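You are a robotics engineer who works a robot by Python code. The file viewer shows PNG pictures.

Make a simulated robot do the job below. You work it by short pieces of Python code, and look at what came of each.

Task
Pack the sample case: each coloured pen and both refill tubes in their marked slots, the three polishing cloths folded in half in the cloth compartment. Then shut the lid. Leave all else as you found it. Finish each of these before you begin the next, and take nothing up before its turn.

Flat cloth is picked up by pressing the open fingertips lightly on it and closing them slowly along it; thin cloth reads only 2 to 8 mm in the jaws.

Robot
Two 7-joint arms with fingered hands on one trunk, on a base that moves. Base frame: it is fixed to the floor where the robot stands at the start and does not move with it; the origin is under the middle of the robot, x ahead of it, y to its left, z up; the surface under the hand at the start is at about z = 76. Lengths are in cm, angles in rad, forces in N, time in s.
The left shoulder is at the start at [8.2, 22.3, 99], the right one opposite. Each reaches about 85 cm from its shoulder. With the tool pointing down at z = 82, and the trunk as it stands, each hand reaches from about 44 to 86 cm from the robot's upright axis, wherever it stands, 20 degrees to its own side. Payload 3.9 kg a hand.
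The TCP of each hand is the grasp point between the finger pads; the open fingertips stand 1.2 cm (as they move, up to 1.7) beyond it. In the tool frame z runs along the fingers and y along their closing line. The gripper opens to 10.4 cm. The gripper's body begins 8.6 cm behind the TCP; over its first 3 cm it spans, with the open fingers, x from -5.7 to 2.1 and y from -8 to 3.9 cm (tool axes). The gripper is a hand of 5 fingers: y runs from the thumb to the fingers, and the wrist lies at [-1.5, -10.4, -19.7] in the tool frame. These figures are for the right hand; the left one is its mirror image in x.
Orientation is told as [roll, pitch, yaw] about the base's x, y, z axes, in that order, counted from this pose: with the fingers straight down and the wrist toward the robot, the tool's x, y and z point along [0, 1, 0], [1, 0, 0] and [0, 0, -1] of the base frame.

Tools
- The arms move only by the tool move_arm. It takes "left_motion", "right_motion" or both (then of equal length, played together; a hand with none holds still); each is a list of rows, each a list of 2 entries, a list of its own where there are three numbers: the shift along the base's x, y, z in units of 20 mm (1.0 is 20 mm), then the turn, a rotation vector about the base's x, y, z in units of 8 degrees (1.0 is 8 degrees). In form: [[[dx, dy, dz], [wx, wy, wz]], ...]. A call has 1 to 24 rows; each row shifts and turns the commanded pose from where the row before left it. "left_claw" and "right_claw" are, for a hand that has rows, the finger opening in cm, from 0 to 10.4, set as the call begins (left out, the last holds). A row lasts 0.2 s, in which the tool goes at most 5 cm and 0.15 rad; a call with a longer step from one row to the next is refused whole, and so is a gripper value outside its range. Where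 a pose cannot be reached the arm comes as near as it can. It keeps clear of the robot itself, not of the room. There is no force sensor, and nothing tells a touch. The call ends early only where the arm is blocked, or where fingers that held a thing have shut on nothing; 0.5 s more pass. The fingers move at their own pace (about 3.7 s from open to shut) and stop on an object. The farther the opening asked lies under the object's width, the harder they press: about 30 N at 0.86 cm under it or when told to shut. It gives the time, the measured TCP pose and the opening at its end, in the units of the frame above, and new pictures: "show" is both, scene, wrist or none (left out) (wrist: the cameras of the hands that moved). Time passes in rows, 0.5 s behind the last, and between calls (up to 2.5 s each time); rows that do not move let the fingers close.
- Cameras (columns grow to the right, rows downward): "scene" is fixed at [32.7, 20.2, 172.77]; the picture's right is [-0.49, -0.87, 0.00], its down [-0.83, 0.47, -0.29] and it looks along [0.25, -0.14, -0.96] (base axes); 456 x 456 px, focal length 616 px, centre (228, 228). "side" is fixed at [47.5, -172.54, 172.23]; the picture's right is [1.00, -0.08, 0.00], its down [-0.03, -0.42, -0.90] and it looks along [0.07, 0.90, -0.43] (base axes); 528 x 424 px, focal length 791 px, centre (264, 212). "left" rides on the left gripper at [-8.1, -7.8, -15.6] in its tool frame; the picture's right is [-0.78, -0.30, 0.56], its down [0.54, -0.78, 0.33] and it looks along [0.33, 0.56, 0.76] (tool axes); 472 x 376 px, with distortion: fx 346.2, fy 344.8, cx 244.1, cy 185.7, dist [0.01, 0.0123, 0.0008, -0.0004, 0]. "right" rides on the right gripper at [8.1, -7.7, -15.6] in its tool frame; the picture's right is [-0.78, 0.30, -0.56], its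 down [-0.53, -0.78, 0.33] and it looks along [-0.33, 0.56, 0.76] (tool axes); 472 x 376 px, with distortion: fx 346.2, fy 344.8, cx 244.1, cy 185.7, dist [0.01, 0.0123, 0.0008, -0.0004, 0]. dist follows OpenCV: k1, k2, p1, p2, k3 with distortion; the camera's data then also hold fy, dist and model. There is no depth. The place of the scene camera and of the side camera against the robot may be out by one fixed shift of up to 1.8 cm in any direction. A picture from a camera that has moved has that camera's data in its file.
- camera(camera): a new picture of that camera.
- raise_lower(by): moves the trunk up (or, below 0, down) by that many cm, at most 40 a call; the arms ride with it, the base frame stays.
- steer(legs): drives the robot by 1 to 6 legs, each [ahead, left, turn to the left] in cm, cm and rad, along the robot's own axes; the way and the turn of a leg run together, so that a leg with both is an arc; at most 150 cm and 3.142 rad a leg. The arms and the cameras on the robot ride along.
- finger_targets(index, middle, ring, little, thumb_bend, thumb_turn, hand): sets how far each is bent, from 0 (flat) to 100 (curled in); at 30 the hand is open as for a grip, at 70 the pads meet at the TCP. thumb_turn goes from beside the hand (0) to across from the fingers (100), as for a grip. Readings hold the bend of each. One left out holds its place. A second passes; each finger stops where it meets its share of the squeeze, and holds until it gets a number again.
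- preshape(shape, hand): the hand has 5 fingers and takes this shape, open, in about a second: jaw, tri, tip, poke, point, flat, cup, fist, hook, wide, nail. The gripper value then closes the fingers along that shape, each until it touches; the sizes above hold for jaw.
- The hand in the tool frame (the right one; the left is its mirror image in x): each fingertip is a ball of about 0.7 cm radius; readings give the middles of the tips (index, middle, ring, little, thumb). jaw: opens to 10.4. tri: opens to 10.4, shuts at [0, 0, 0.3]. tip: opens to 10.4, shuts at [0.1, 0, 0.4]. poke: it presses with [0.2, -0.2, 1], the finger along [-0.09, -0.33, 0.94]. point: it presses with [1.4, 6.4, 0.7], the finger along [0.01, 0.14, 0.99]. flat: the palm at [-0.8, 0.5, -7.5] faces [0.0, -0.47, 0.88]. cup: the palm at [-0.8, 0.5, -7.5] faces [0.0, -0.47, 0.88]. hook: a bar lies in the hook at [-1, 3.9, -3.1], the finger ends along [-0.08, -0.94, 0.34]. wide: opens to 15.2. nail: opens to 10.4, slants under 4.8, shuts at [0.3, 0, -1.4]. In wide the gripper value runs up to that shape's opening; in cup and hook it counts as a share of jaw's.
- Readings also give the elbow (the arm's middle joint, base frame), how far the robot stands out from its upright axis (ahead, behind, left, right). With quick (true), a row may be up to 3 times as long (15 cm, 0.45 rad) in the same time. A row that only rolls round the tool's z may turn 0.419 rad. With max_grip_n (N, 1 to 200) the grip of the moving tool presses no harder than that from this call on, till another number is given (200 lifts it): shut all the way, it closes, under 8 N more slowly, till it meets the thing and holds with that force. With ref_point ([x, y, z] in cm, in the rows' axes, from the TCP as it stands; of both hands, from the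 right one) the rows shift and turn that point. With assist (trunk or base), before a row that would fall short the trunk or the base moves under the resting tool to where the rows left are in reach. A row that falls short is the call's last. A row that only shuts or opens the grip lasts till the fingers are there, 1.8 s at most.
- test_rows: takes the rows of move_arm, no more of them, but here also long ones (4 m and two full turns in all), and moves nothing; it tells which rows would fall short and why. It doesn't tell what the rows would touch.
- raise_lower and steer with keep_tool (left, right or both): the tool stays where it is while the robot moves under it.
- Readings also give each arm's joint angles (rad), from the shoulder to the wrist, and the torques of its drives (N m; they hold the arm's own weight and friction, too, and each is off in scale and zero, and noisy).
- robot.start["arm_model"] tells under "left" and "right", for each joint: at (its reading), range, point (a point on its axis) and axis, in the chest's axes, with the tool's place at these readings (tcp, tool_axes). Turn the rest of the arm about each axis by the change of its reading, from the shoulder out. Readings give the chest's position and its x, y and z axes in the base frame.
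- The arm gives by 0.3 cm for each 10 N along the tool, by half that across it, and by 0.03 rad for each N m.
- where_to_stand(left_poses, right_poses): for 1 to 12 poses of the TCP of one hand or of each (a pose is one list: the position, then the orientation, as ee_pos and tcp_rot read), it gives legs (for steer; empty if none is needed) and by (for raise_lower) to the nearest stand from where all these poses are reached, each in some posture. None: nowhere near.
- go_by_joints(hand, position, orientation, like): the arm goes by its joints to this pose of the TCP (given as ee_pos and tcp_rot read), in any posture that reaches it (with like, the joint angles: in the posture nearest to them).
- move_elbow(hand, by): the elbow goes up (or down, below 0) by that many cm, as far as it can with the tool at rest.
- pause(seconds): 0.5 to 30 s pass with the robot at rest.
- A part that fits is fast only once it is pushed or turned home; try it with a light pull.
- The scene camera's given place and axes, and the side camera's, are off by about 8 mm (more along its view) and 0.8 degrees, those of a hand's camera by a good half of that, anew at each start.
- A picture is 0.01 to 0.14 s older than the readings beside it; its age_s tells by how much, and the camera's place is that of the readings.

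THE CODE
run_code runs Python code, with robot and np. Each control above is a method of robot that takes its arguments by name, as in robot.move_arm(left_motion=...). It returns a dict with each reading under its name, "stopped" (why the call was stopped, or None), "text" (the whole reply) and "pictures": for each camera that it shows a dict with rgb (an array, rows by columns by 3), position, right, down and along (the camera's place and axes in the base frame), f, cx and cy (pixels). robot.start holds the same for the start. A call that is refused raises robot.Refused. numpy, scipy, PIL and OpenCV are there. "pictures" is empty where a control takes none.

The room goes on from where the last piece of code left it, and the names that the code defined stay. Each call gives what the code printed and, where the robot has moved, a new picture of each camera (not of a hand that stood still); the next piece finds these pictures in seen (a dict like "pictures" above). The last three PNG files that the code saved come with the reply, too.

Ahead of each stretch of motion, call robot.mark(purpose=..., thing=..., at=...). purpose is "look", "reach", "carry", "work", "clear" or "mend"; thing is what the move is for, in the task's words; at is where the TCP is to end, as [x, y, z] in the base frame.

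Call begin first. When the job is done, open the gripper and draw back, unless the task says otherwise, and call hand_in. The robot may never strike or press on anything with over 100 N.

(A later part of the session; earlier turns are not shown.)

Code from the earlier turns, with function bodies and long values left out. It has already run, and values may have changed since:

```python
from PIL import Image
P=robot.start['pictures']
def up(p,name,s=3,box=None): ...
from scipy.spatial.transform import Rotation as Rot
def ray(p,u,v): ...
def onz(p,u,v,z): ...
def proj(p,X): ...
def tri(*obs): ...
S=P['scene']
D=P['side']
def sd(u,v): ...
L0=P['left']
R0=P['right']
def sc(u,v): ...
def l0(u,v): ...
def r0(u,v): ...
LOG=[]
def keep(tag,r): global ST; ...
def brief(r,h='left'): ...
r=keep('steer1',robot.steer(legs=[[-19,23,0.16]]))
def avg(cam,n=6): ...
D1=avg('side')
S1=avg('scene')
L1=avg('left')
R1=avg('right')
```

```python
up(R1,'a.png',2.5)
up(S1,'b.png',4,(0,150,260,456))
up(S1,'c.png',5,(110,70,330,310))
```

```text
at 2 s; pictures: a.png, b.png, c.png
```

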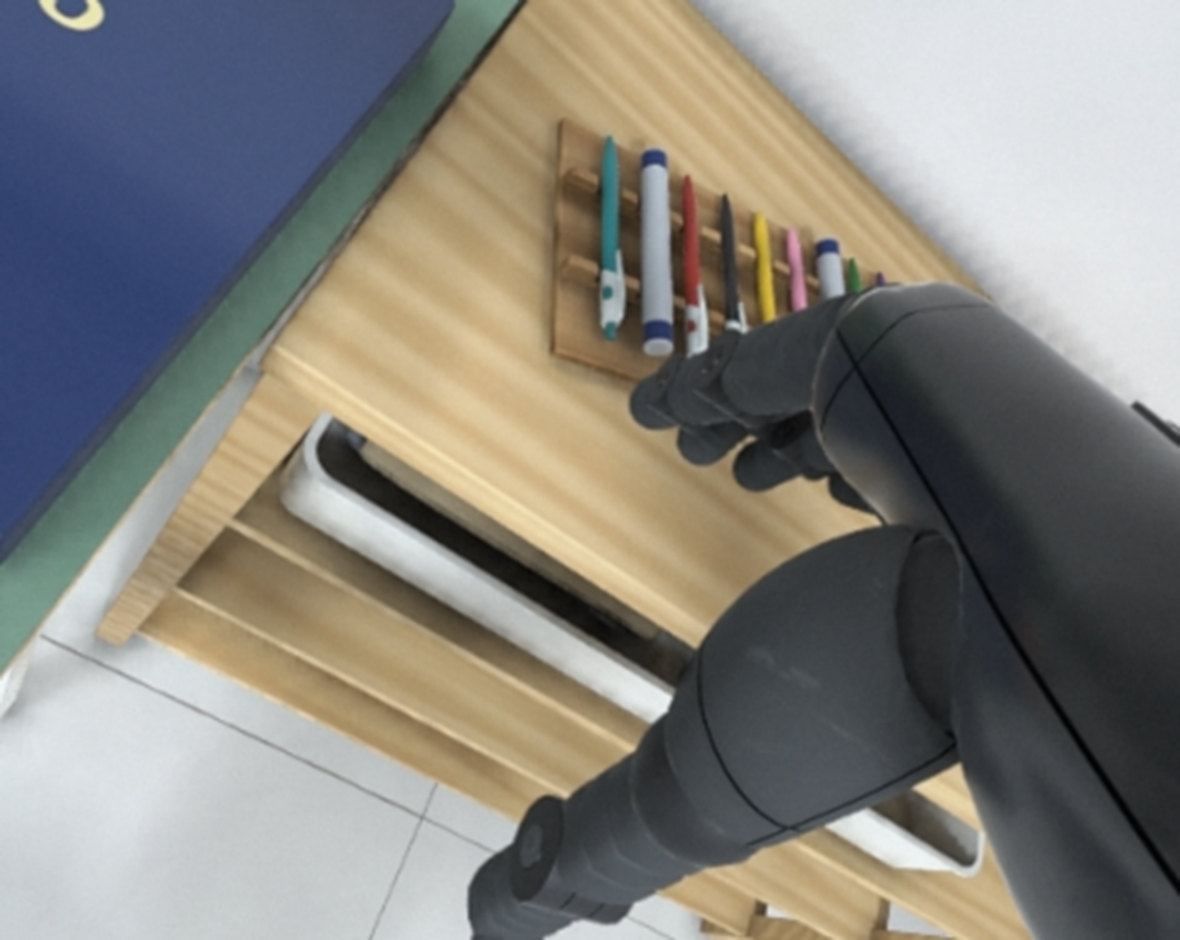

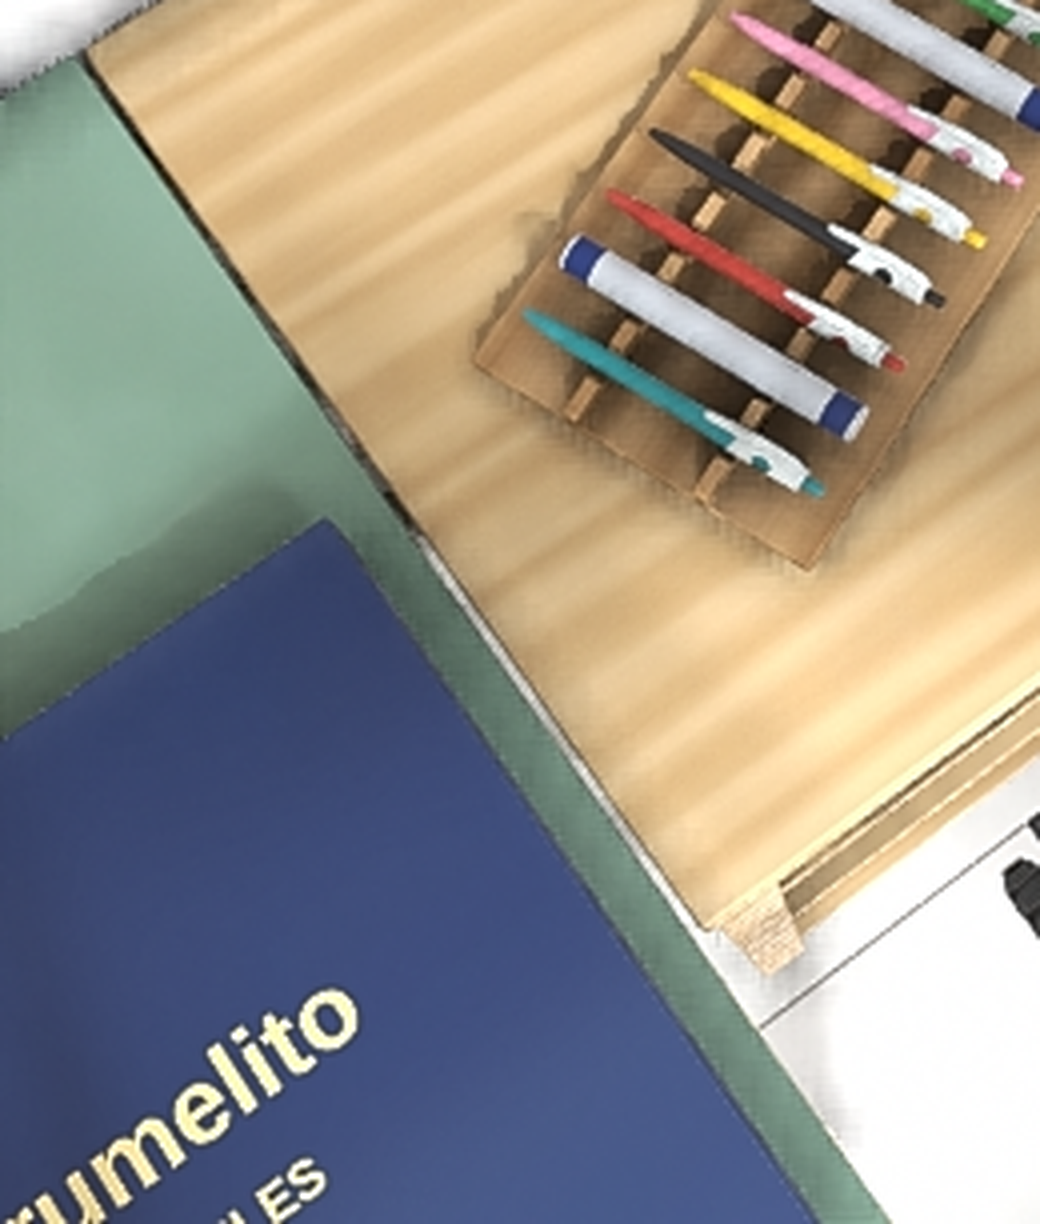

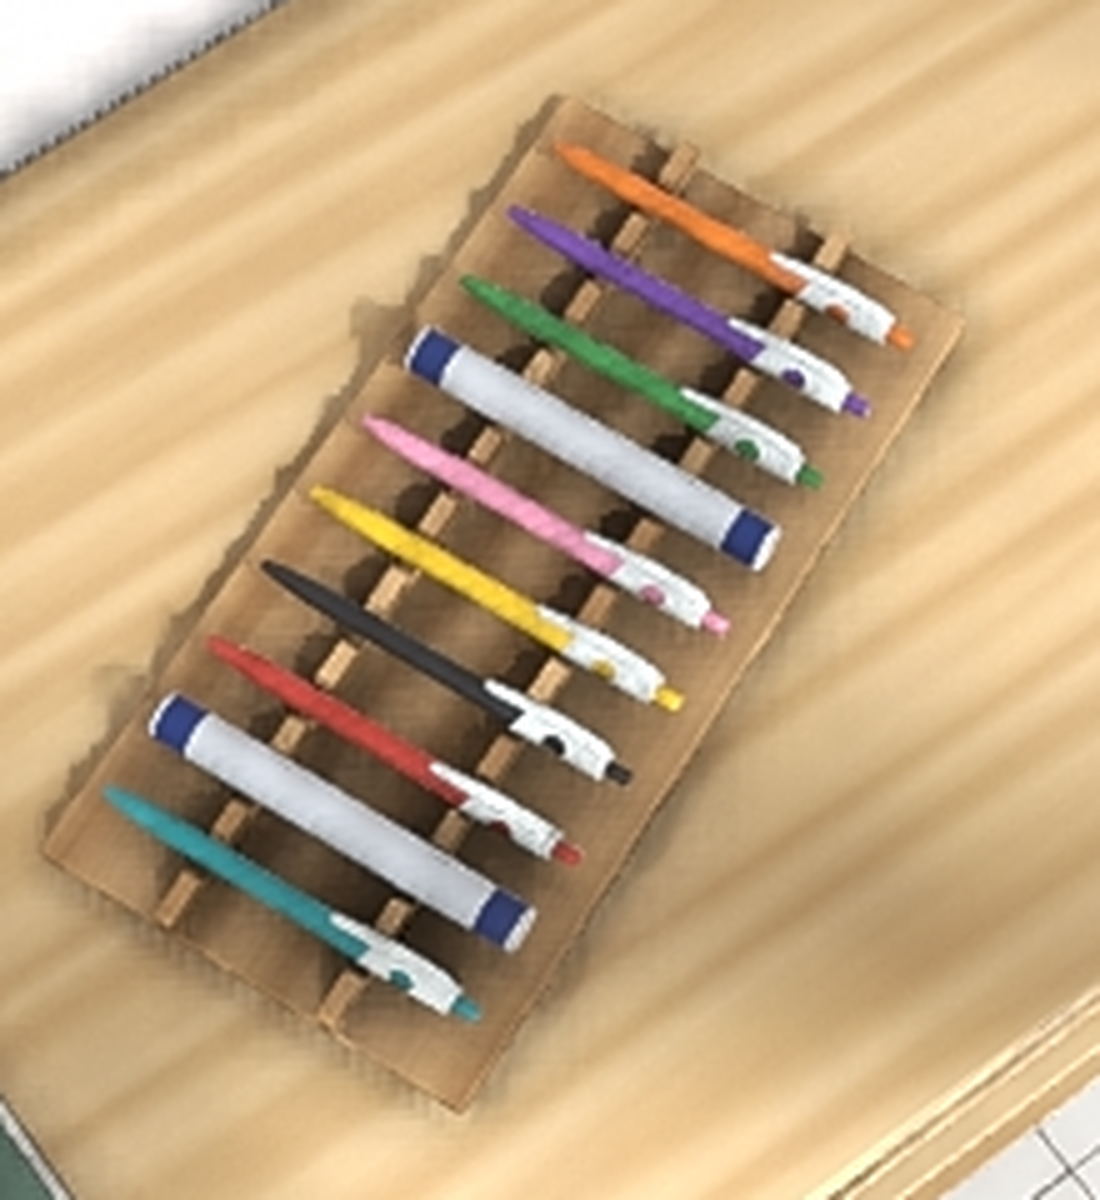

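```python
from scipy.optimize import least_squares
VIEW={'S':('scene',S1),'D':('side',D1),'L0':('left',L0),'R0':('right',R0),'L1':('left',L1),'R1':('right',R1)}
OBS=[]
def ob(view,s,ox,oy,d,sig=0.6):
    for n,(u,v) in d.items(): OBS.append((view,n,ox+u/s,oy+v/s,sig))
ob('S',5,110,70,dict(teal_tip=(103,791),red_tip=(208,641),black_tip=(262,565),yellow_tip=(310,491),pink_tip=(360,419),green_tip=(460,281),purple_tip=(508,210),orange_tip=(555,147),
   teal_btn=(478,1014),yellow_btn=(680,703),pink_btn=(727,628),green_btn=(822,481),purple_btn=(868,409),orange_btn=(911,343),rk_nl=(460,1110),rk_nr=(965,320),rk_fl=(44,851),rk_fr=(561,95)),0.4)
ob('S',4,0,150,dict(c_br=(326,518),wt_fl=(87,48),wt_nl=(706,928),o_c=(332,1017)),0.4)
ob('L0',2.5,0,0,dict(teal_tip=(772,484),red_tip=(853,350),black_tip=(899,279),yellow_tip=(940,210),pink_tip=(982,141),teal_btn=(1172,694),rk_nl=(1166,805),rk_fl=(735,541),c_br=(563,710),wt_fl=(484,332),c_br_low=(621,719)),0.8)
ob('R0',4,0,0,dict(green_tip=(458,14),purple_tip=(560,52),orange_tip=(650,87),orange_btn=(680,466),purple_btn=(580,447),green_btn=(468,424),pink_btn=(208,373),yellow_btn=(54,340),rk_nr=(737,533)),0.8)
ob('R1',2.5,0,0,dict(teal_tip=(611,135),red_tip=(688,176),black_tip=(725,194),yellow_tip=(758,212),pink_tip=(792,228),green_tip=(853,258),purple_tip=(880,272),teal_btn=(611,333),rk_nl=(553,351),rk_fl=(562,119),wt_nl=(272,344),o_c=(70,2)),0.8)
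ob('L1',2.5,0,0,dict(c_bl=(454,316),o_c=(1107,189),grey_br=(407,180),red_br=(501,533)),0.8)
ob('D',4,80,80,dict(rk_nr=(858,880),rk_fr=(1067,804),orange_tip=(1031,776),purple_tip=(1001,758),green_tip=(972,739),wt_fl=(1033,558),orange_btn=(850,838),purple_btn=(819,817),green_btn=(789,798)),0.6)
ob('D',6,100,120,dict(c_br=(930,545),c_br_low=(930,617),c_bl=(799,287),c_fl=(156,338),c_fr=(207,613),c_fr_low=(211,689),rk_nl=(732,768),wt_nl=(503,692),teal_tip=(1049,683),teal_btn=(780,760),red_tip=(1126,731),black_tip=(1167,759),o_c=(572,491),grey_br=(1128,303)),0.5)
CAL={k:np.zeros(6) for k in ('scene','side','left','right')}
def corr(p,c):
    Rm=np.stack([p['right'],p['down'],p['along']],1)
    U,_,Vt=np.linalg.svd(Rm); Rm=U@Vt
    q=dict(p); q['position']=np.array(p['position'])+Rm@c[:3]
    Rn=Rm@Rot.from_rotvec(c[3:]).as_matrix()
    q['right'],q['down'],q['along']=Rn[:,0],Rn[:,1],Rn[:,2]
    return q
def cam(name,p): return corr(p,CAL[name])
PT={}
EXTRA=[]
def bundle(verbose=True):
    global PT
    from collections import Counter
    cnt=Counter(o[1] for o in OBS); names=[n for n in cnt if cnt[n]>1]
    obs=[o for o in OBS if cnt[o[1]]>1]
    for n in names:
        if n not in PT: PT[n]=tri(*[(cam(*VIEW[o[0]]),o[2],o[3]) for o in obs if o[1]==n])[0]
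    cams=list(CAL); idx={n:i for i,n in enumerate(names)}
    byv={}
    for o in obs: byv.setdefault(o[0],[]).append(o)
    vs=[v for v in byv if VIEW[v][0] in('left','right')]
    x0=np.concatenate([CAL[c] for c in cams]+[np.zeros(6*len(vs))]+[PT[n] for n in names])
    pri={'scene':[1.2]*3+[0.012]*3,'side':[1.2]*3+[0.012]*3,'left':[0.35]*3+[0.007]*3,'right':[0.35]*3+[0.007]*3}
    off=24+6*len(vs)
    def res(x,detail=False):
        X=x[off:].reshape(-1,3); out=[];det=[]
        for v,os_ in byv.items():
            cn,p=VIEW[v]; c=x[6*cams.index(cn):6*cams.index(cn)+6]
            if v in vs: c=c+x[24+6*vs.index(v):30+6*vs.index(v)]
            uv=proj(corr(p,c),X[[idx[o[1]] for o in os_]])
            e=(uv-np.array([[o[2],o[3]] for o in os_]))
            det+= [(v,o[1],ee) for o,ee in zip(os_,e)]
            out.append((e/np.array([[o[4]] for o in os_])).ravel())
        for i,c in enumerate(cams): out.append(x[6*i:6*i+6]/np.array(pri[c]))
        out.append(x[24:off]/np.tile([0.07]*3+[0.002]*3,len(vs)))
        Pd={n:X[idx[n]] for n in names}
        for f in EXTRA: out.append(np.atleast_1d(f(Pd)))
        return det if detail else np.concatenate(out)
    s=least_squares(res,x0,loss='soft_l1',f_scale=2.0,x_scale='jac')
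    for i,c in enumerate(cams): CAL[c]=s.x[6*i:6*i+6]
    for n in names: PT[n]=s.x[off:].reshape(-1,3)[idx[n]]
    cov=np.linalg.pinv(s.jac.T@s.jac); sd_=np.sqrt(np.diag(cov))
    if verbose:
        for i,c in enumerate(cams): print(c,CAL[c][:3],np.degrees(CAL[c][3:]),'+-',sd_[6*i:6*i+3],np.degrees(sd_[6*i+3:6*i+6]))
        det=res(s.x,True); print('rms',np.sqrt(np.mean([e@e for _,_,e in det])))
        for v,n,e in det:
            if np.linalg.norm(e)>1.5: print('  big',v,n,e)
    return {n:sd_[off:].reshape(-1,3)[idx[n]] for n in names}
tips=['teal_tip','red_tip','black_tip','yellow_tip','pink_tip','green_tip','purple_tip','orange_tip']
EXTRA.append(lambda Q:np.array([Q[n][2]-Q['teal_tip'][2] for n in tips[1:]])/0.1)
EXTRA.append(lambda Q:np.array([Q[n][2]-Q['rk_nl'][2] for n in ('rk_nr','rk_fl','rk_fr')]+[Q['c_br'][2]-Q['c_bl'][2],Q['c_br'][2]-Q['o_c'][2],Q['wt_fl'][2]-Q['wt_nl'][2]])/0.05)
sg=bundle()
for n in PT: print(n,PT[n],sg[n])
```

```text
scene [-0.14 -1.93  1.46] [-0.04  0.62 -1.42] +- [0.67 0.68 0.35] [0.37 0.4  0.19]
side [ 0.72  0.12 -0.38] [ 0.59  0.11 -0.07] +- [0.78 0.67 0.84] [0.17 0.22 0.2 ]
left [ 0.1  -0.22 -0.06] [ 0.74 -0.46  0.12] +- [0.28 0.29 0.27] [0.34 0.3  0.22]
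right [-0.28  0.05 -0.23] [ 0.09 -0.06 -0.48] +- [0.29 0.27 0.27] [0.26 0.23 0.25]
rms 0.36324499569062324
teal_tip [66.19 17.94 78.01] [0.32 0.32 0.31]
red_tip [69.14 12.8  78.02] [0.32 0.32 0.31]
black_tip [70.67 10.07 78.01] [0.33 0.32 0.31]
yellow_tip [72.23  7.5  77.98] [0.33 0.32 0.32]
pink_tip [73.74  4.9  78.01] [0.34 0.33 0.32]
green_tip [76.67 -0.32 78.01] [0.34 0.33 0.31]
purple_tip [78.2  -2.94 78.01] [0.34 0.33 0.31]
orange_tip [79.56 -5.47 78.02] [0.34 0.34 0.32]
teal_btn [54.09 10.89 78.29] [0.3  0.3  0.32]
yellow_btn [60.09  0.39 78.21] [0.31 0.3  0.34]
pink_btn [61.64 -2.2  78.1 ] [0.31 0.31 0.35]
green_btn [64.58 -7.39 78.27] [0.31 0.31 0.32]
purple_btn [66.08 -9.98 78.32] [0.31 0.31 0.32]
orange_btn [ 67.55 -12.46  78.26] [0.32 0.32 0.33]
rk_nl [51.91 12.66 76.87] [0.3  0.3  0.31]
rk_nr [ 67.87 -14.99  76.87] [0.32 0.32 0.31]
rk_fl [65.59 20.51 76.87] [0.33 0.33 0.31]
rk_fr [81.74 -6.9  76.88] [0.36 0.34 0.31]
c_br [61.55 28.03 80.42] [0.32 0.33 0.3 ]
wt_fl [85.53 28.92 76.31] [0.4  0.38 0.32]
wt_nl [41.69 22.33 76.31] [0.29 0.3  0.32]
o_c [44.94 35.32 80.43] [0.31 0.32 0.3 ]
c_br_low [61.62 27.96 76.73] [0.33 0.39 0.38]
c_bl [56.83 61.52 80.41] [0.4  0.42 0.31]
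grey_br [75.13 67.42 76.6 ] [0.46 0.52 0.4 ]
at 2 s; pictures: none, as the robot has not moved
```

```python
Dc=cam('side',D1)
for n,(u,v) in dict(c_fl=(156,338),c_fr=(207,613)).items(): print(n,onz(Dc,100+u/6,120+v/6,80.42))
for n,(u,v) in dict(h_r_root=(515,470),h_l_root=(480,255),h_r_out=(305,490),h_l_out=(280,290),hm=(298,390)).items(): print(n,onz(Dc,105+u/20,180+v/20,80.1))
for n,(u,v) in dict(gt_fr=(122,724),gt_f2=(52,230),g1=(610,183),g2=(1027,153),g3=(1128,303),r1=(540,191),r2=(115,381),r3=(167,245),c1=(479,37),c2=(527,172),c3=(118,58)).items(): print(n,onz(Dc,100+u/6,120+v/6,76.5))
R00=np.array([[0,1,0],[1,0,0],[0,0,-1.]]).T
def RM(rpy): return Rot.from_euler('xyz',rpy).as_matrix()@R00
def RPY(Rm): return Rot.from_matrix(Rm@R00.T).as_euler('xyz')
def Rd(r=0,p=0,y=0): return RM(np.radians([r,p,y]))
AM=robot.start['arm_model']
def fk(h,q):
    m=AM[h]; Rm=np.eye(3); t=np.zeros(3); pts=[];axs=[]
    for i in range(7):
        a=Rm@np.array(m['axis'][i]); a/=np.linalg.norm(a); p=Rm@np.array(m['point'][i])+t
        pts.append(p);axs.append(a)
        Ri=Rot.from_rotvec(a*(q[i]-m['at'][i])).as_matrix()
        Rm=Ri@Rm; t=Ri@(t-p)+p
    return Rm@np.array(m['tcp'])+t, Rm@np.array(m['tool_axes']).T, np.array(pts),np.array(axs)
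def chest(r): return np.array(r['chest position']),np.array(r['chest axes']).T
c,Cx=chest(ST); p,Rm,pts,axs=fk('left',ST['left_joint angles']); print(c+Cx@p, c+Cx.T@p, ST['left_ee_pos'])
print(np.linalg.norm(pts[3]-pts[1]),np.linalg.norm(pts[5]-pts[3]),np.linalg.norm(pts[6]-pts[5]))
print(Cx@Rm, RM(ST['left_tcp_rot']))
```

```text
c_fl [23.58 56.56 80.42]
c_fr [28.52 23.   80.42]
h_r_root [26.51 36.35 80.1 ]
h_l_root [25.41 44.27 80.1 ]
h_r_out [23.57 35.87 80.1 ]
h_l_out [22.58 43.17 80.1 ]
hm [23.16 39.46 80.1 ]
gt_fr [24.7  19.92 76.5 ]
gt_f2 [15.34 83.28 76.5 ]
g1 [47.   88.72 76.5 ]
g2 [71.72 92.07 76.5 ]
g3 [75.15 67.6  76.5 ]
r1 [42.94 87.66 76.5 ]
r2 [20.87 60.44 76.5 ]
r3 [22.03 80.4  76.5 ]
c1 [ 38.9  116.19  76.5 ]
c2 [42.16 90.94 76.5 ]
c3 [ 16.43 113.67  76.5 ]
[32.75 49.33 90.91] [ 36.35  32.89 118.68] [32.99, 49.42, 90.7]
32.8225442775301 30.307398696087567 5.497490336508105
[[-0.15  0.99  0.  ]
 [ 0.99  0.15 -0.  ]
 [-0.    0.   -1.  ]] [[-0.15  0.99 -0.  ]
 [ 0.99  0.15 -0.  ]
 [ 0.   -0.   -1.  ]]
at 2 s; pictures: none, as the robot has not moved
```

```python
from scipy.spatial.transform import Slerp
def pose(h,r=None):
    r=r or ST; return np.array(r[h+'_ee_pos'],float),RM(r[h+'_tcp_rot'])
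def rows_from(p0,R0_,poses):
    rows=[]
    for p,Rm in poses:
        w=Rot.from_matrix(Rm@R0_.T).as_rotvec()
        rows.append([list(map(float,(np.array(p)-p0)/2.0)),list(map(float,np.degrees(w)/8))]); p0=np.array(p,float);R0_=Rm
    return rows
def line(p0,Ra,p1,Rb,step=4.0,rstep=0.13,n=None):
    p0=np.array(p0,float);p1=np.array(p1,float)
    w=Rot.from_matrix(Rb@Ra.T).as_rotvec()
    n=n or max(1,int(np.ceil(max(np.linalg.norm(p1-p0)/step,np.linalg.norm(w)/rstep))))
    return [(p0+(p1-p0)*t,Rot.from_rotvec(w*t).as_matrix()@Ra) for t in np.arange(1,n+1)/n]
CY=np.radians(8.3); ex=np.array([np.cos(CY),np.sin(CY),0]); ey=np.array([-np.sin(CY),np.cos(CY),0]); ez=np.array([0,0,1.])
HG=np.array([59.2,44.75,79.9]); RH=36.5
def bar(a): a=np.radians(a); return HG+RH*(-np.cos(a)*ex+np.sin(a)*ez)
def RT(pitch,side=0,yaw=0):  # side: turn about the closing line
    return Rot.from_euler('z',CY+np.radians(yaw)).as_matrix()@Rd(0,pitch,0)@Rot.from_euler('y',side,degrees=True).as_matrix()
p0,Rc=pose('left')
for pa,pb in [(-60,-60),(-45,-45),(-30,-45),(-45,-70),(-20,-50)]:
    poses=[(np.array([20,40,88.]),RT(pa)),(bar(0),RT(pa))]+[(bar(a),RT(pa+(pb-pa)*a/105)) for a in np.arange(7,106,7)]
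    t=robot.test_rows(left_motion=rows_from(p0,Rc,poses)); print(pa,pb,t['text'],'\n')
```

```text
-60 -60 left hand would fall short: row 1, 2, 3, 4, 5, 6, 17 (row 1: joint 4 at its end (1 is at the shoulder); short by 7.9 cm and 0.506 rad; no clear posture reaches the last pose from here; it does with the base 10.0 cm ahead and 0.0 to the left; with assist the robot looks for a place from which the rows are in reach)
left fingertips at the last pose, as now bent (base frame): [[71.7, 45.9, 120.1], [71.6, 47.6, 120.2], [71.1, 49.3, 120.5], [69.1, 50.5, 121.1], [65.8, 45.7, 110.1]] 

-45 -45 left hand would fall short: row 1, 2, 3, 4, 5, 6, 16, 17 (row 1: joint 4 at its end (1 is at the shoulder); short by 6.6 cm and 0.314 rad; no clear posture reaches the last pose from here; it does with the base 10.0 cm ahead and 0.0 to the left; with assist the robot looks for a place from which the rows are in reach)
left fingertips at the last pose, as now bent (base frame): [[72.9, 46.1, 119.2], [72.8, 47.8, 119.2], [72.3, 49.5, 119.5], [70.5, 50.7, 120.6], [64.5, 45.5, 110.9]] 

-30 -45 left hand would fall short: row 1, 2, 3, 4, 16, 17 (row 1: joint 4 at its end (1 is at the shoulder); short by 4.6 cm and 0.157 rad; no clear posture reaches the last pose from here; it does with the base 10.0 cm ahead and 0.0 to the left; with assist the robot looks for a place from which the rows are in reach)
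left fingertips at the last pose, as now bent (base frame): [[72.9, 46.1, 119.2], [72.8, 47.8, 119.2], [72.3, 49.5, 119.5], [70.5, 50.7, 120.6], [64.5, 45.5, 110.9]] 

-45 -70 left hand would fall short: row 1, 2, 3, 4, 5, 6, 17 (row 1: joint 4 at its end (1 is at the shoulder); short by 6.6 cm and 0.314 rad; the last pose is in reach with the trunk moved by -5.0 cm; with assist the robot looks for a place from which the rows are in reach)
left fingertips at the last pose, as now bent (base frame): [[70.8, 45.8, 120.6], [70.7, 47.5, 120.7], [70.1, 49.1, 120.9], [68.0, 50.4, 121.3], [66.7, 45.8, 109.6]] 

-20 -50 left hand would fall short: row 1, 2, 17 (row 1: joint 4 at its end (1 is at the shoulder); short by 2.6 cm and 0.052 rad; no clear posture reaches the last pose from here; it does with the base 10.0 cm ahead and 0.0 to the left; with assist the robot looks for a place from which the rows are in reach)
left fingertips at the last pose, as now bent (base frame): [[72.5, 46.1, 119.5], [72.4, 47.8, 119.5], [71.9, 49.4, 119.9], [70.1, 50.6, 120.9], [64.9, 45.5, 110.6]]
at 2 s; pictures: scene, side
```

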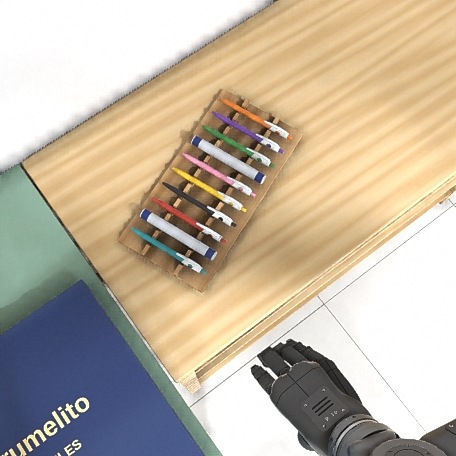

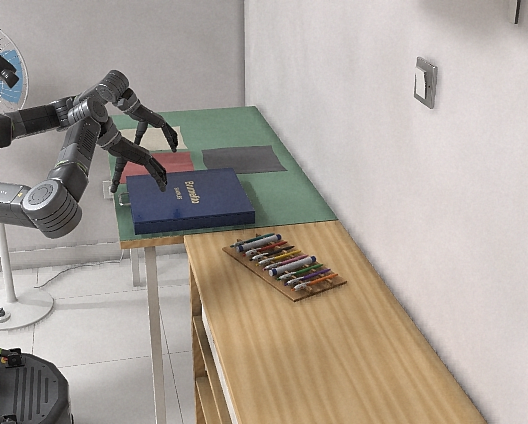

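```python
def ik(h,p,Rm,q0,ch=None,iters=60,wnull=0.0):
    c,Cx=ch or chest(ST); pc=Cx.T@(np.array(p)-c); Rc_=Cx.T@Rm
    rg=np.array(AM[h]['range']); q=np.array(q0,float)
    for it in range(iters):
        x,Rx,pts,axs=fk(h,q)
        e=np.concatenate([(pc-x)/20,Rot.from_matrix(Rc_@Rx.T).as_rotvec()])
        if np.linalg.norm(e)<1e-3: break
        J=np.concatenate([np.cross(axs,x-pts).T/20,axs.T])
        free=np.ones(7,bool)
        for _ in range(3):
            Jf=J*free; dq=Jf.T@np.linalg.solve(Jf@Jf.T+1e-3*np.eye(6),e)
            bad=((q>=rg[:,1]-0.03)&(dq>0))|((q<=rg[:,0]+0.03)&(dq<0))
            if not bad.any(): break
            free&=~bad
        dq*=min(1,0.3/np.abs(dq).max()); q=np.clip(q+dq,rg[:,0]+0.03,rg[:,1]-0.03)
    x,Rx,pts,axs=fk(h,q)
    return q,np.linalg.norm(pc-x),np.linalg.norm(Rot.from_matrix(Rc_@Rx.T).as_rotvec()),c+pts@Cx.T
for pa,sdg in [(-45,0),(-35,0),(-45,20),(-45,-20),(-45,30),(-45,-30),(-30,20),(-30,-20)]:
    Rg=RT(pa,sdg)
    t=robot.test_rows(left_motion=rows_from(p0,Rc,[(bar(0),Rg)])); print(pa,sdg,'toolz',Rg[:,2],t['text'].split('\n')[0],'\n')
for pa in (-45,-60):
    w=robot.where_to_stand(left_poses=[list(bar(a))+list(RPY(RT(pa))) for a in (0,15,30,45,60,80,100)]); print(w['text'])
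```

```text
-45 0 toolz [ 0.7   0.1  -0.71] left hand would fall short: row 1 (row 1: joint 4 at its end (1 is at the shoulder); short by 4.8 cm and 0.227 rad; the last pose is in reach with the trunk moved by 5.0 cm; with assist the robot looks for a place from which the rows are in reach) 

-35 0 toolz [ 0.57  0.08 -0.82] left hand would fall short: row 1 (row 1: joint 4 at its end (1 is at the shoulder); short by 3.3 cm and 0.105 rad; the last pose is in reach with the trunk moved by 5.0 cm; with assist the robot looks for a place from which the rows are in reach) 

-45 20 toolz [ 0.61  0.43 -0.66] every row is in reach 

-45 -20 toolz [ 0.71 -0.24 -0.66] left hand would fall short: row 1 (row 1: joint 4 at its end (1 is at the shoulder); short by 5.0 cm and 0.227 rad; the last pose is in reach with the trunk moved by 5.0 cm; with assist the robot looks for a place from which the rows are in reach) 

-45 30 toolz [ 0.53  0.58 -0.61] every row is in reach 

-45 -30 toolz [ 0.68 -0.41 -0.61] every row is in reach 

-30 20 toolz [ 0.42  0.41 -0.81] every row is in reach 

-30 -20 toolz [ 0.51 -0.27 -0.81] left hand would fall short: row 1 (row 1: joint 4 at its end (1 is at the shoulder); short by 3.0 cm and 0.105 rad; the last pose is in reach with the trunk moved by 5.0 cm; with assist the robot looks for a place from which the rows are in reach) 

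legs: [[15.0, 7.5, 0.0]]
by: 20.0
legs: [[15.0, 0.0, 0.0]]
by: 20.0
at 2 s; pictures: scene, side
```

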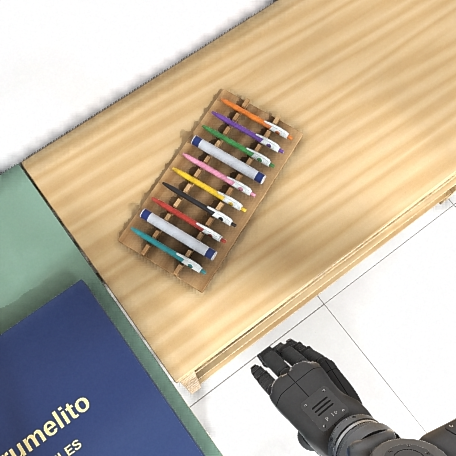

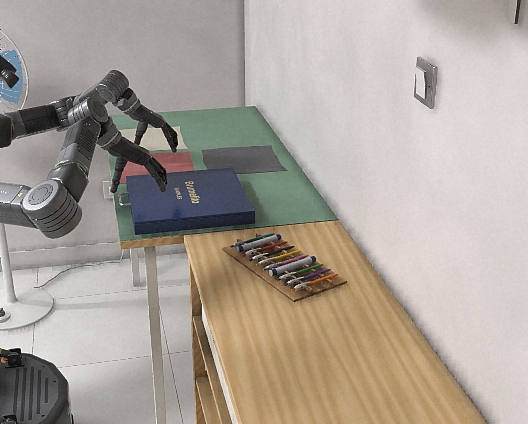

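```python
robot.mark(purpose='reach',thing='the lid of the sample case',at=[33,49.4,90.7])
r=keep('raise1',robot.raise_lower(by=18,keep_tool='left'))
print(r['text'])
CH={0:chest(robot.start)}
```

```text
clock: 5.5
left_ee_pos: [33.0, 49.38, 90.48]
left_tcp_rot: [0.0, 0.005, 0.155]
left_grip_width: 10.36
left_shape: jaw
left_bend: [30.0, 30.0, 30.0, 30.0, 30.0, 97.0]
left_fingertips: [[-0.64, 5.81, 0.33], [1.12, 5.86, 0.35], [2.87, 6.02, 0.07], [4.34, 5.73, -1.9], [0.02, -5.88, 0.2]]
left_joint angles: [1.18, 0.723, -1.22, 1.641, 0.764, -1.234, 0.916]
left_joint torques: [16.35, 2.24, 6.83, 1.89, -0.5, 0.4, 0.12]
left_elbow: [-2.0, 67.1, 108.6]
right_ee_pos: [31.18, 10.54, 113.1]
right_tcp_rot: [0.0, 0.007, 0.154]
right_grip_width: 10.36
right_shape: jaw
right_bend: [30.0, 30.0, 30.0, 30.0, 30.0, 97.0]
right_fingertips: [[0.6, 5.78, 0.25], [-1.1, 5.81, 0.41], [-2.83, 5.95, -0.02], [-4.32, 5.7, -1.87], [0.02, -5.93, 0.21]]
right_joint angles: [1.688, 0.799, -1.204, 1.892, -1.944, 1.642, -2.133]
right_joint torques: [16.57, -0.52, 7.99, -1.27, -0.53, -0.23, 0.02]
right_elbow: [11.6, -18.9, 121.3]
trunk travel left (down, up): [-30.3, 8.8]
robot x, y, heading: [-21.12, 20.7, 0.157]
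stands out: [65.0, 37.0, 50.0, 52.0]
chest position: [-22.75, 20.75, 118.61]
chest axes: [[0.9874, 0.1546, -0.0329], [-0.1547, 0.988, 0.0], [0.0325, 0.0051, 0.9995]]
at 6 s; pictures: scene, right, side
```

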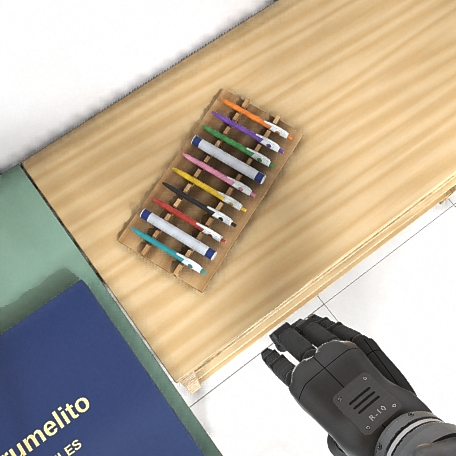

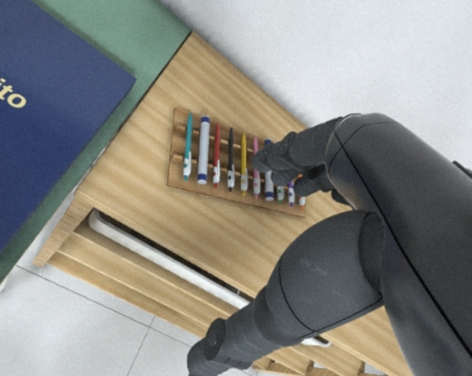

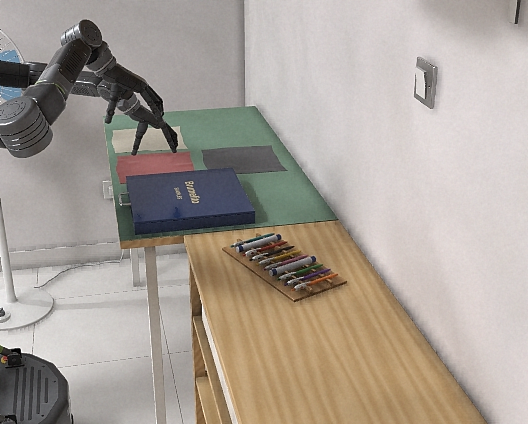

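```python
def go(h,poses,claw=None,tag=None,show=None,test=True,**kw):
    p0,Rc=pose(h); rows=rows_from(p0,Rc,poses)
    if test and 'assist' not in kw:
        t=robot.test_rows(**{h+'_motion':rows})
        if 'every row is in reach' not in t['text']: raise RuntimeError(t['text'])
    a={h+'_motion':rows}
    if claw is not None: a[h+'_claw']=claw
    if show: a['show']=show
    r=keep(tag or 'm',robot.move_arm(**a,**kw))
    if r['stopped']: print('STOPPED',r['stopped'])
    return r
def snap(v,camname,n=4):
    p=avg(camname,n); VIEW[v]=(camname,p); RD[v]=ST; return p
RD={}
snap('R2','right'); snap('D2','side')
p0,Rc=pose('left')
A=bar(0)+np.array([-2.5,0,7.5]); RA=RT(-25)
poses=line(p0,Rc,A,RA,step=2.5,rstep=0.09)
print(robot.test_rows(left_motion=rows_from(p0,Rc,poses))['text'])
robot.mark(purpose='reach',thing='the handle of the lid',at=list(A))
keep('ps',robot.preshape(shape='tri',hand='left'))
r=go('left',poses,claw=4.0); brief(r); print(r['left_fingertips'])
up(snap('L2','left'),'a.png',2.5)
```

```text
every row is in reach
left fingertips at the last pose, as now bent (base frame): [[26.0, 39.7, 89.9], [25.8, 41.4, 89.9], [25.5, 43.1, 90.3], [24.2, 44.4, 91.9], [15.4, 38.8, 85.0]]
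stopped None t 9.1 left [20.59, 39.49, 87.61] [-0.003, -0.438, 0.148] w 4.06 elbow [-7.8, 66.9, 101.3] base [-21.12, 20.7, 0.157]
[[-0.85, 2.74, 0.42], [0.92, 2.71, 0.29], [2.49, -0.7, -5.45], [3.61, -0.78, -6.16], [0.0, -2.59, 0.35]]
at 9 s; pictures: scene, left, side, a.png
```

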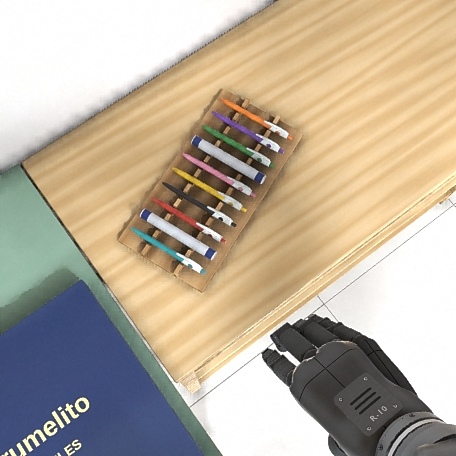

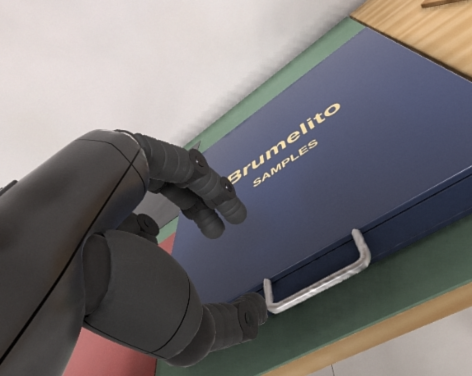

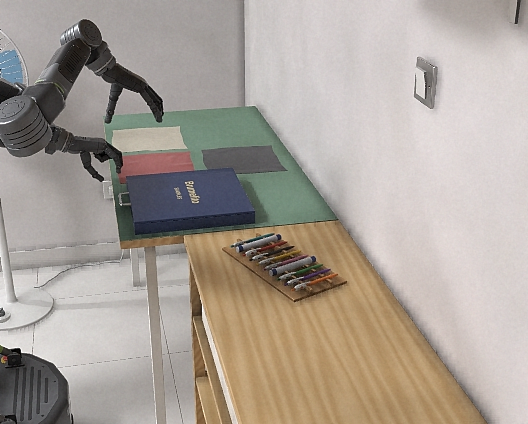

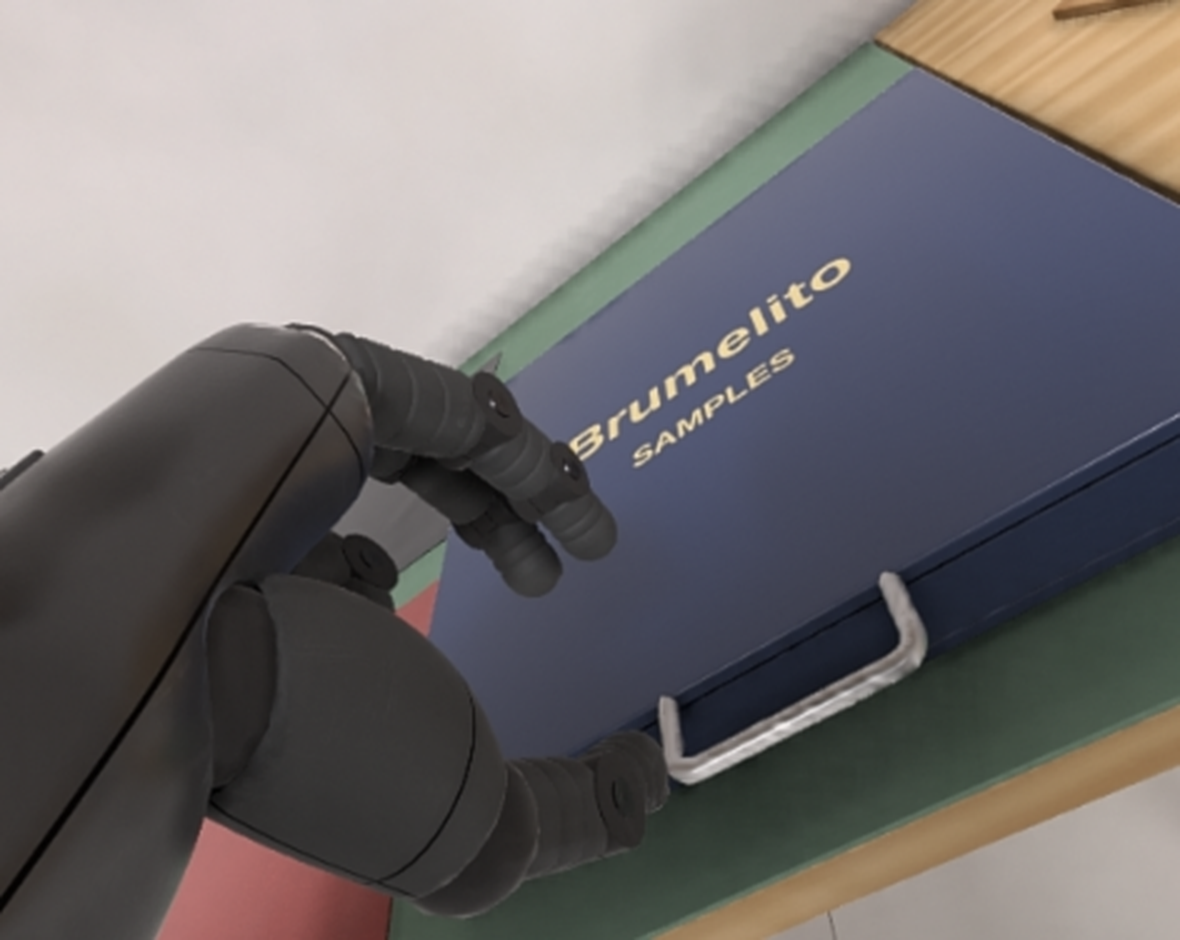

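```python
from PIL import ImageDraw
def view(v,name,s=2.5,box=None,pts=None,circ=None,lines=None):
    cn,p=VIEW[v]; c=cam(cn,p); box=box or (0,0,p['rgb'].shape[1],p['rgb'].shape[0])
    im=Image.fromarray(p['rgb']).crop(box); im=im.resize((int(im.width*s),int(im.height*s)),Image.BICUBIC); d=ImageDraw.Draw(im)
    f=lambda X:(proj(c,X)-np.array(box[:2]))*s
    for X in (pts if pts is not None else []):
        u,w=f(X)[0]; d.line([u-5,w,u+5,w],fill=(0,255,0)); d.line([u,w-5,u,w+5],fill=(0,255,0))
    for X,rad in (circ or []):
        u,w=f(X)[0]; rr=rad*c['f']/((np.array(X)-c['position'])@c['along'])*s; d.ellipse([u-rr,w-rr,u+rr,w+rr],outline=(255,255,0))
    for Ln in (lines or []):
        uv=f(np.array(Ln)); d.line([tuple(x) for x in uv],fill=(0,255,255))
    im.save(name)
def tipsW(r,h='left'):
    p,Rm=pose(h,r); return p+np.array(r[h+'_fingertips'])@Rm.T
ob('L2',2.5,0,0,dict(c_br=(917,69),wt_fl=(874,40),o_c=(831,272),rk_fl=(1054,12),grey_br=(500,352),h_r_root=(887,580),h_l_root=(667,702)),0.8)
ob('D',20,105,180,dict(h_r_root=(515,470),h_l_root=(480,255)),0.8)
ob('R2',1,0,0,dict(),0.8)
sg=bundle()
for n in ('c_br','c_bl','h_r_root','h_l_root','o_c','wt_fl'): print(n,PT[n],sg[n])
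T=tipsW(ST)
view('L2','a.png',5,(170,170,400,340),circ=[(T[i],0.7) for i in (0,1,4)],pts=[bar(0)])
view('R2','b.png',4,(0,20,320,240))
view('D2','c.png',6,(100,110,300,260))
```

```text
scene [-0.27 -1.92  1.5 ] [-0.07  0.73 -1.48] +- [0.66 0.66 0.35] [0.36 0.39 0.18]
side [ 0.73  0.15 -0.2 ] [ 0.58  0.07 -0.14] +- [0.77 0.64 0.8 ] [0.17 0.21 0.19]
left [ 0.14 -0.1  -0.05] [ 0.75 -0.44 -0.02] +- [0.27 0.27 0.23] [0.21 0.24 0.18]
right [-0.28  0.1  -0.26] [ 0.07 -0.08 -0.54] +- [0.28 0.26 0.24] [0.26 0.22 0.24]
rms 0.3896577789766521
c_br [61.44 27.99 80.38] [0.26 0.32 0.25]
c_bl [56.68 61.52 80.36] [0.32 0.4  0.26]
h_r_root [26.41 35.98 80.13] [0.31 0.31 0.29]
h_l_root [25.31 43.91 80.11] [0.33 0.37 0.3 ]
o_c [44.87 35.3  80.4 ] [0.25 0.31 0.25]
wt_fl [85.4  28.9  76.26] [0.32 0.37 0.28]
at 9 s; pictures: a.png, b.png, c.png
```

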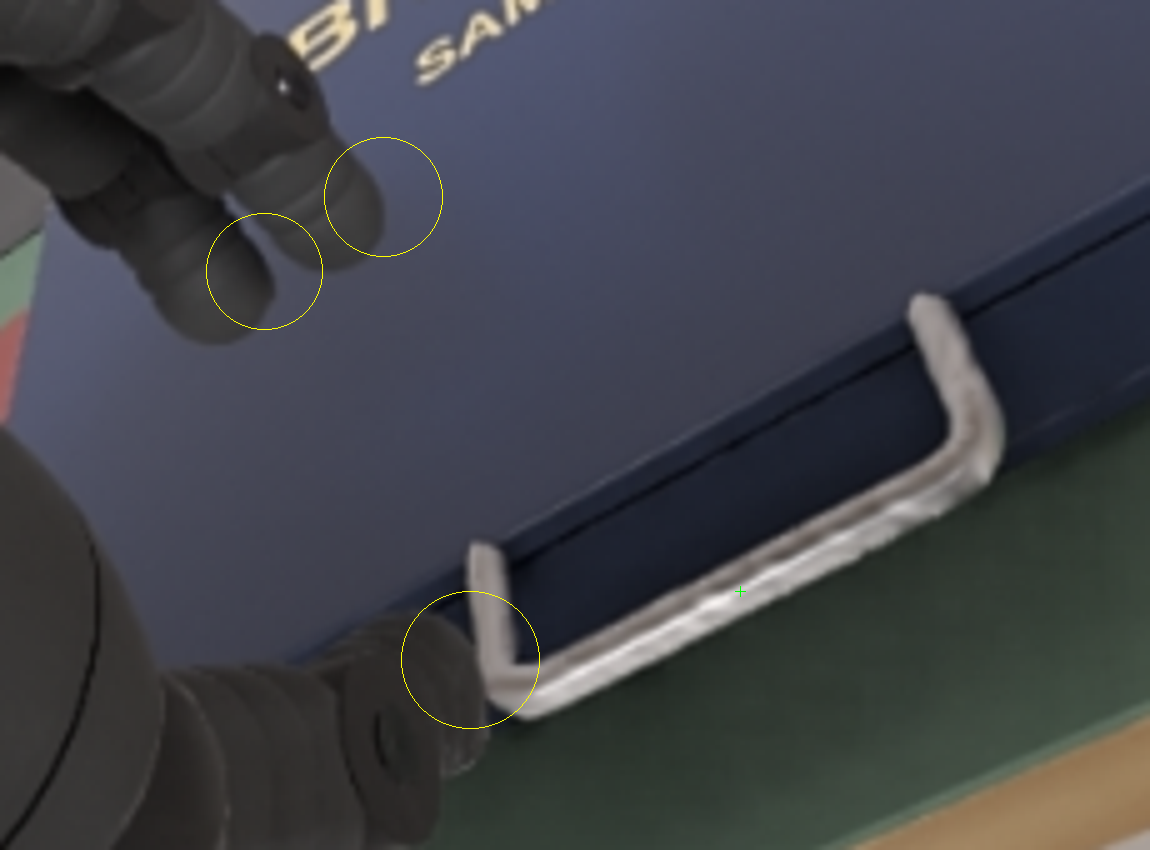

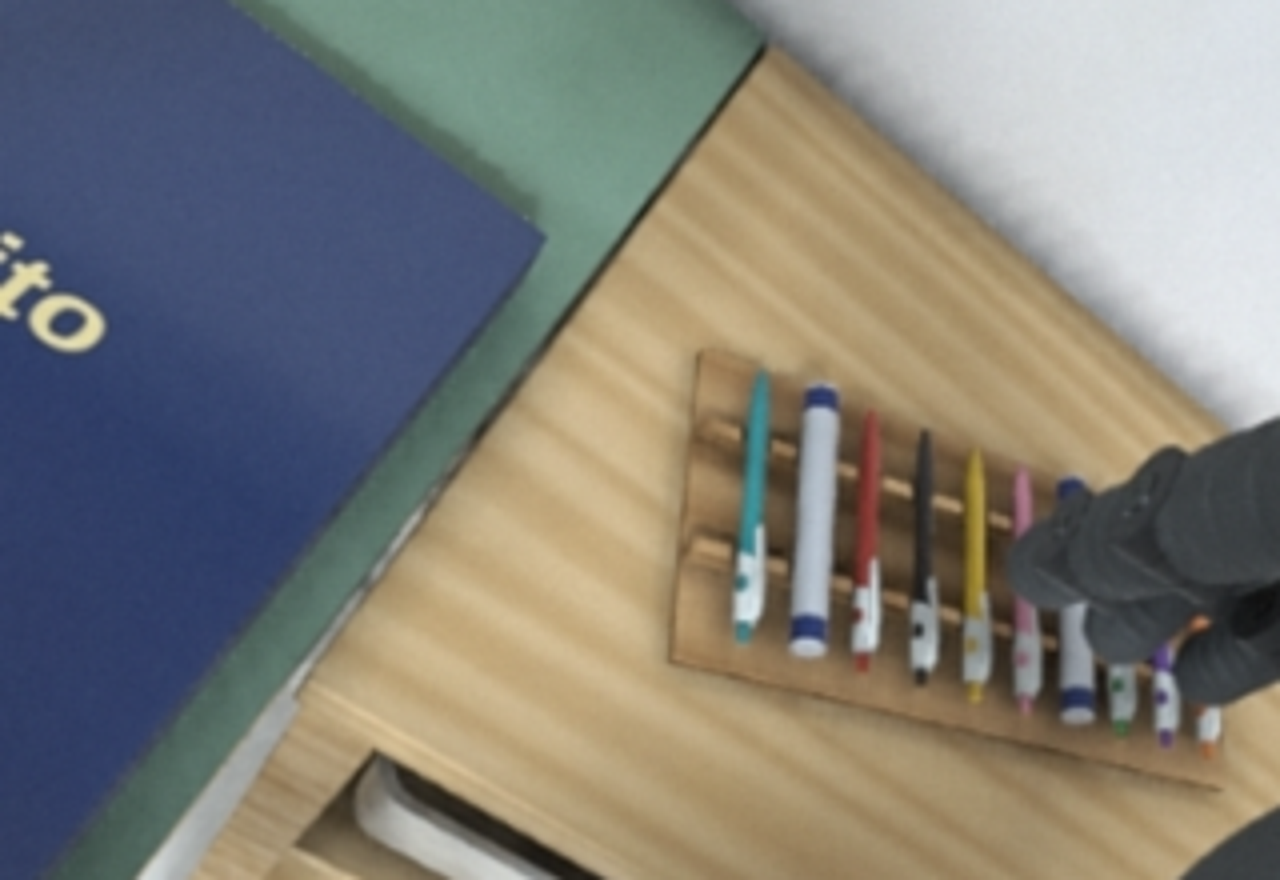

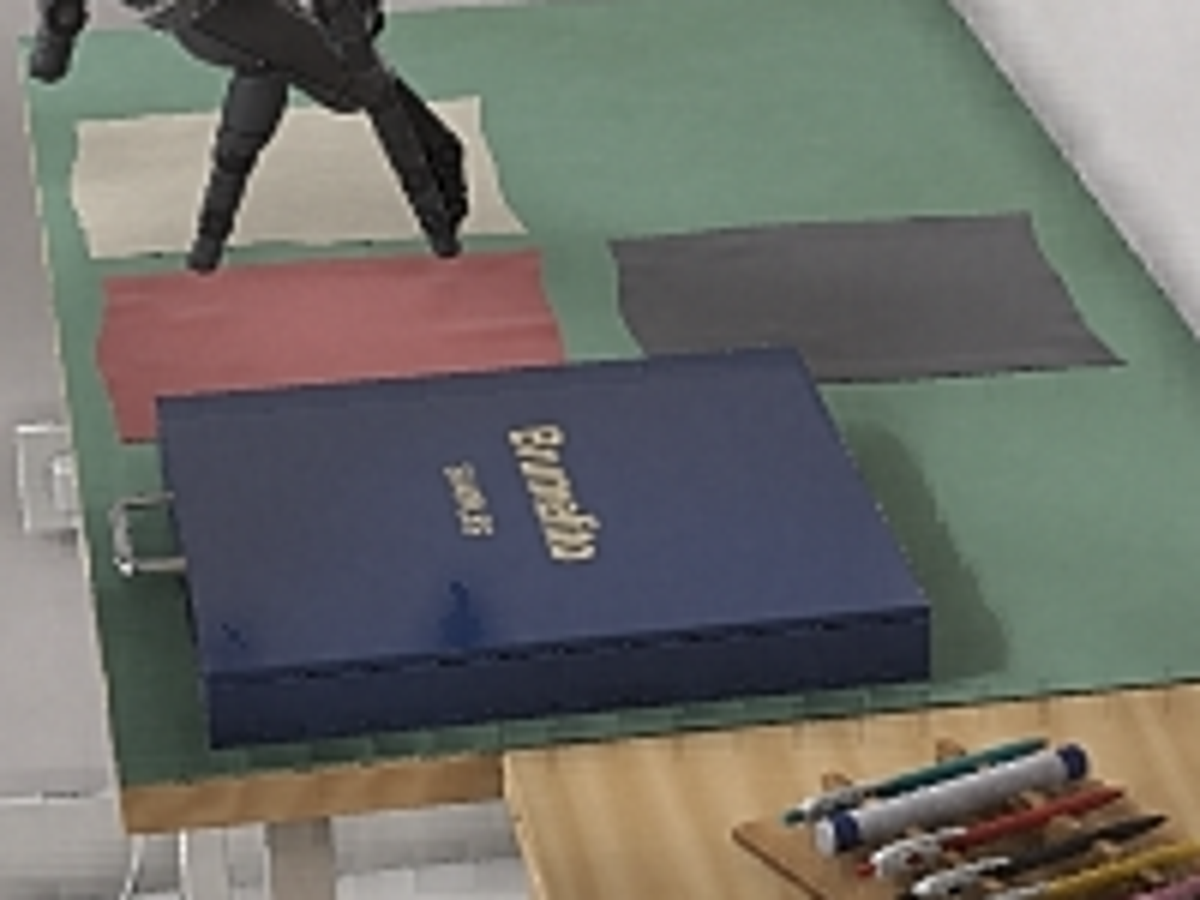

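```python
RD['L0']=robot.start;RD['R0']=robot.start
RD['L1']=[x for x in LOG if x[0]=='steer1'][0][3]; RD['R1']=RD['L1']
def bright(v,g=0.55):
    cn,p=VIEW[v]; q=dict(p); q['rgb']=(255*(p['rgb']/255.)**g).astype(np.uint8); VIEW['tmp']=(cn,q); return 'tmp'
T=tipsW(RD['L1'])
view(bright('L1'),'a.png',5,(120,120,340,376),circ=[(T[i],0.7) for i in range(5)])
T=tipsW(RD['R1'],'right')
view(bright('R1'),'b.png',5,(160,120,380,376),circ=[(T[i],0.7) for i in range(5)])
T=tipsW(RD['L2'])
view(bright('L2'),'c.png',6,(150,150,320,350),circ=[(T[i],0.7) for i in range(5)])
for v,h in (('L0','left'),('L2','left'),('R0','right')):
    p,Rm=pose(h,RD[v]); c=VIEW[v][1]; print(v,Rm.T@(c['position']-p),Rm.T@c['right'],Rm.T@c['along'])
```

```text
L0 [ -8.1   -7.78 -15.51] [-0.77 -0.3   0.56] [0.33 0.56 0.76]
L2 [ -8.08  -7.77 -15.53] [-0.78 -0.3   0.56] [0.33 0.56 0.76]
R0 [  8.11  -7.57 -15.64] [-0.78  0.3  -0.56] [-0.33  0.55  0.76]
at 9 s; pictures: a.png, b.png, c.png
```

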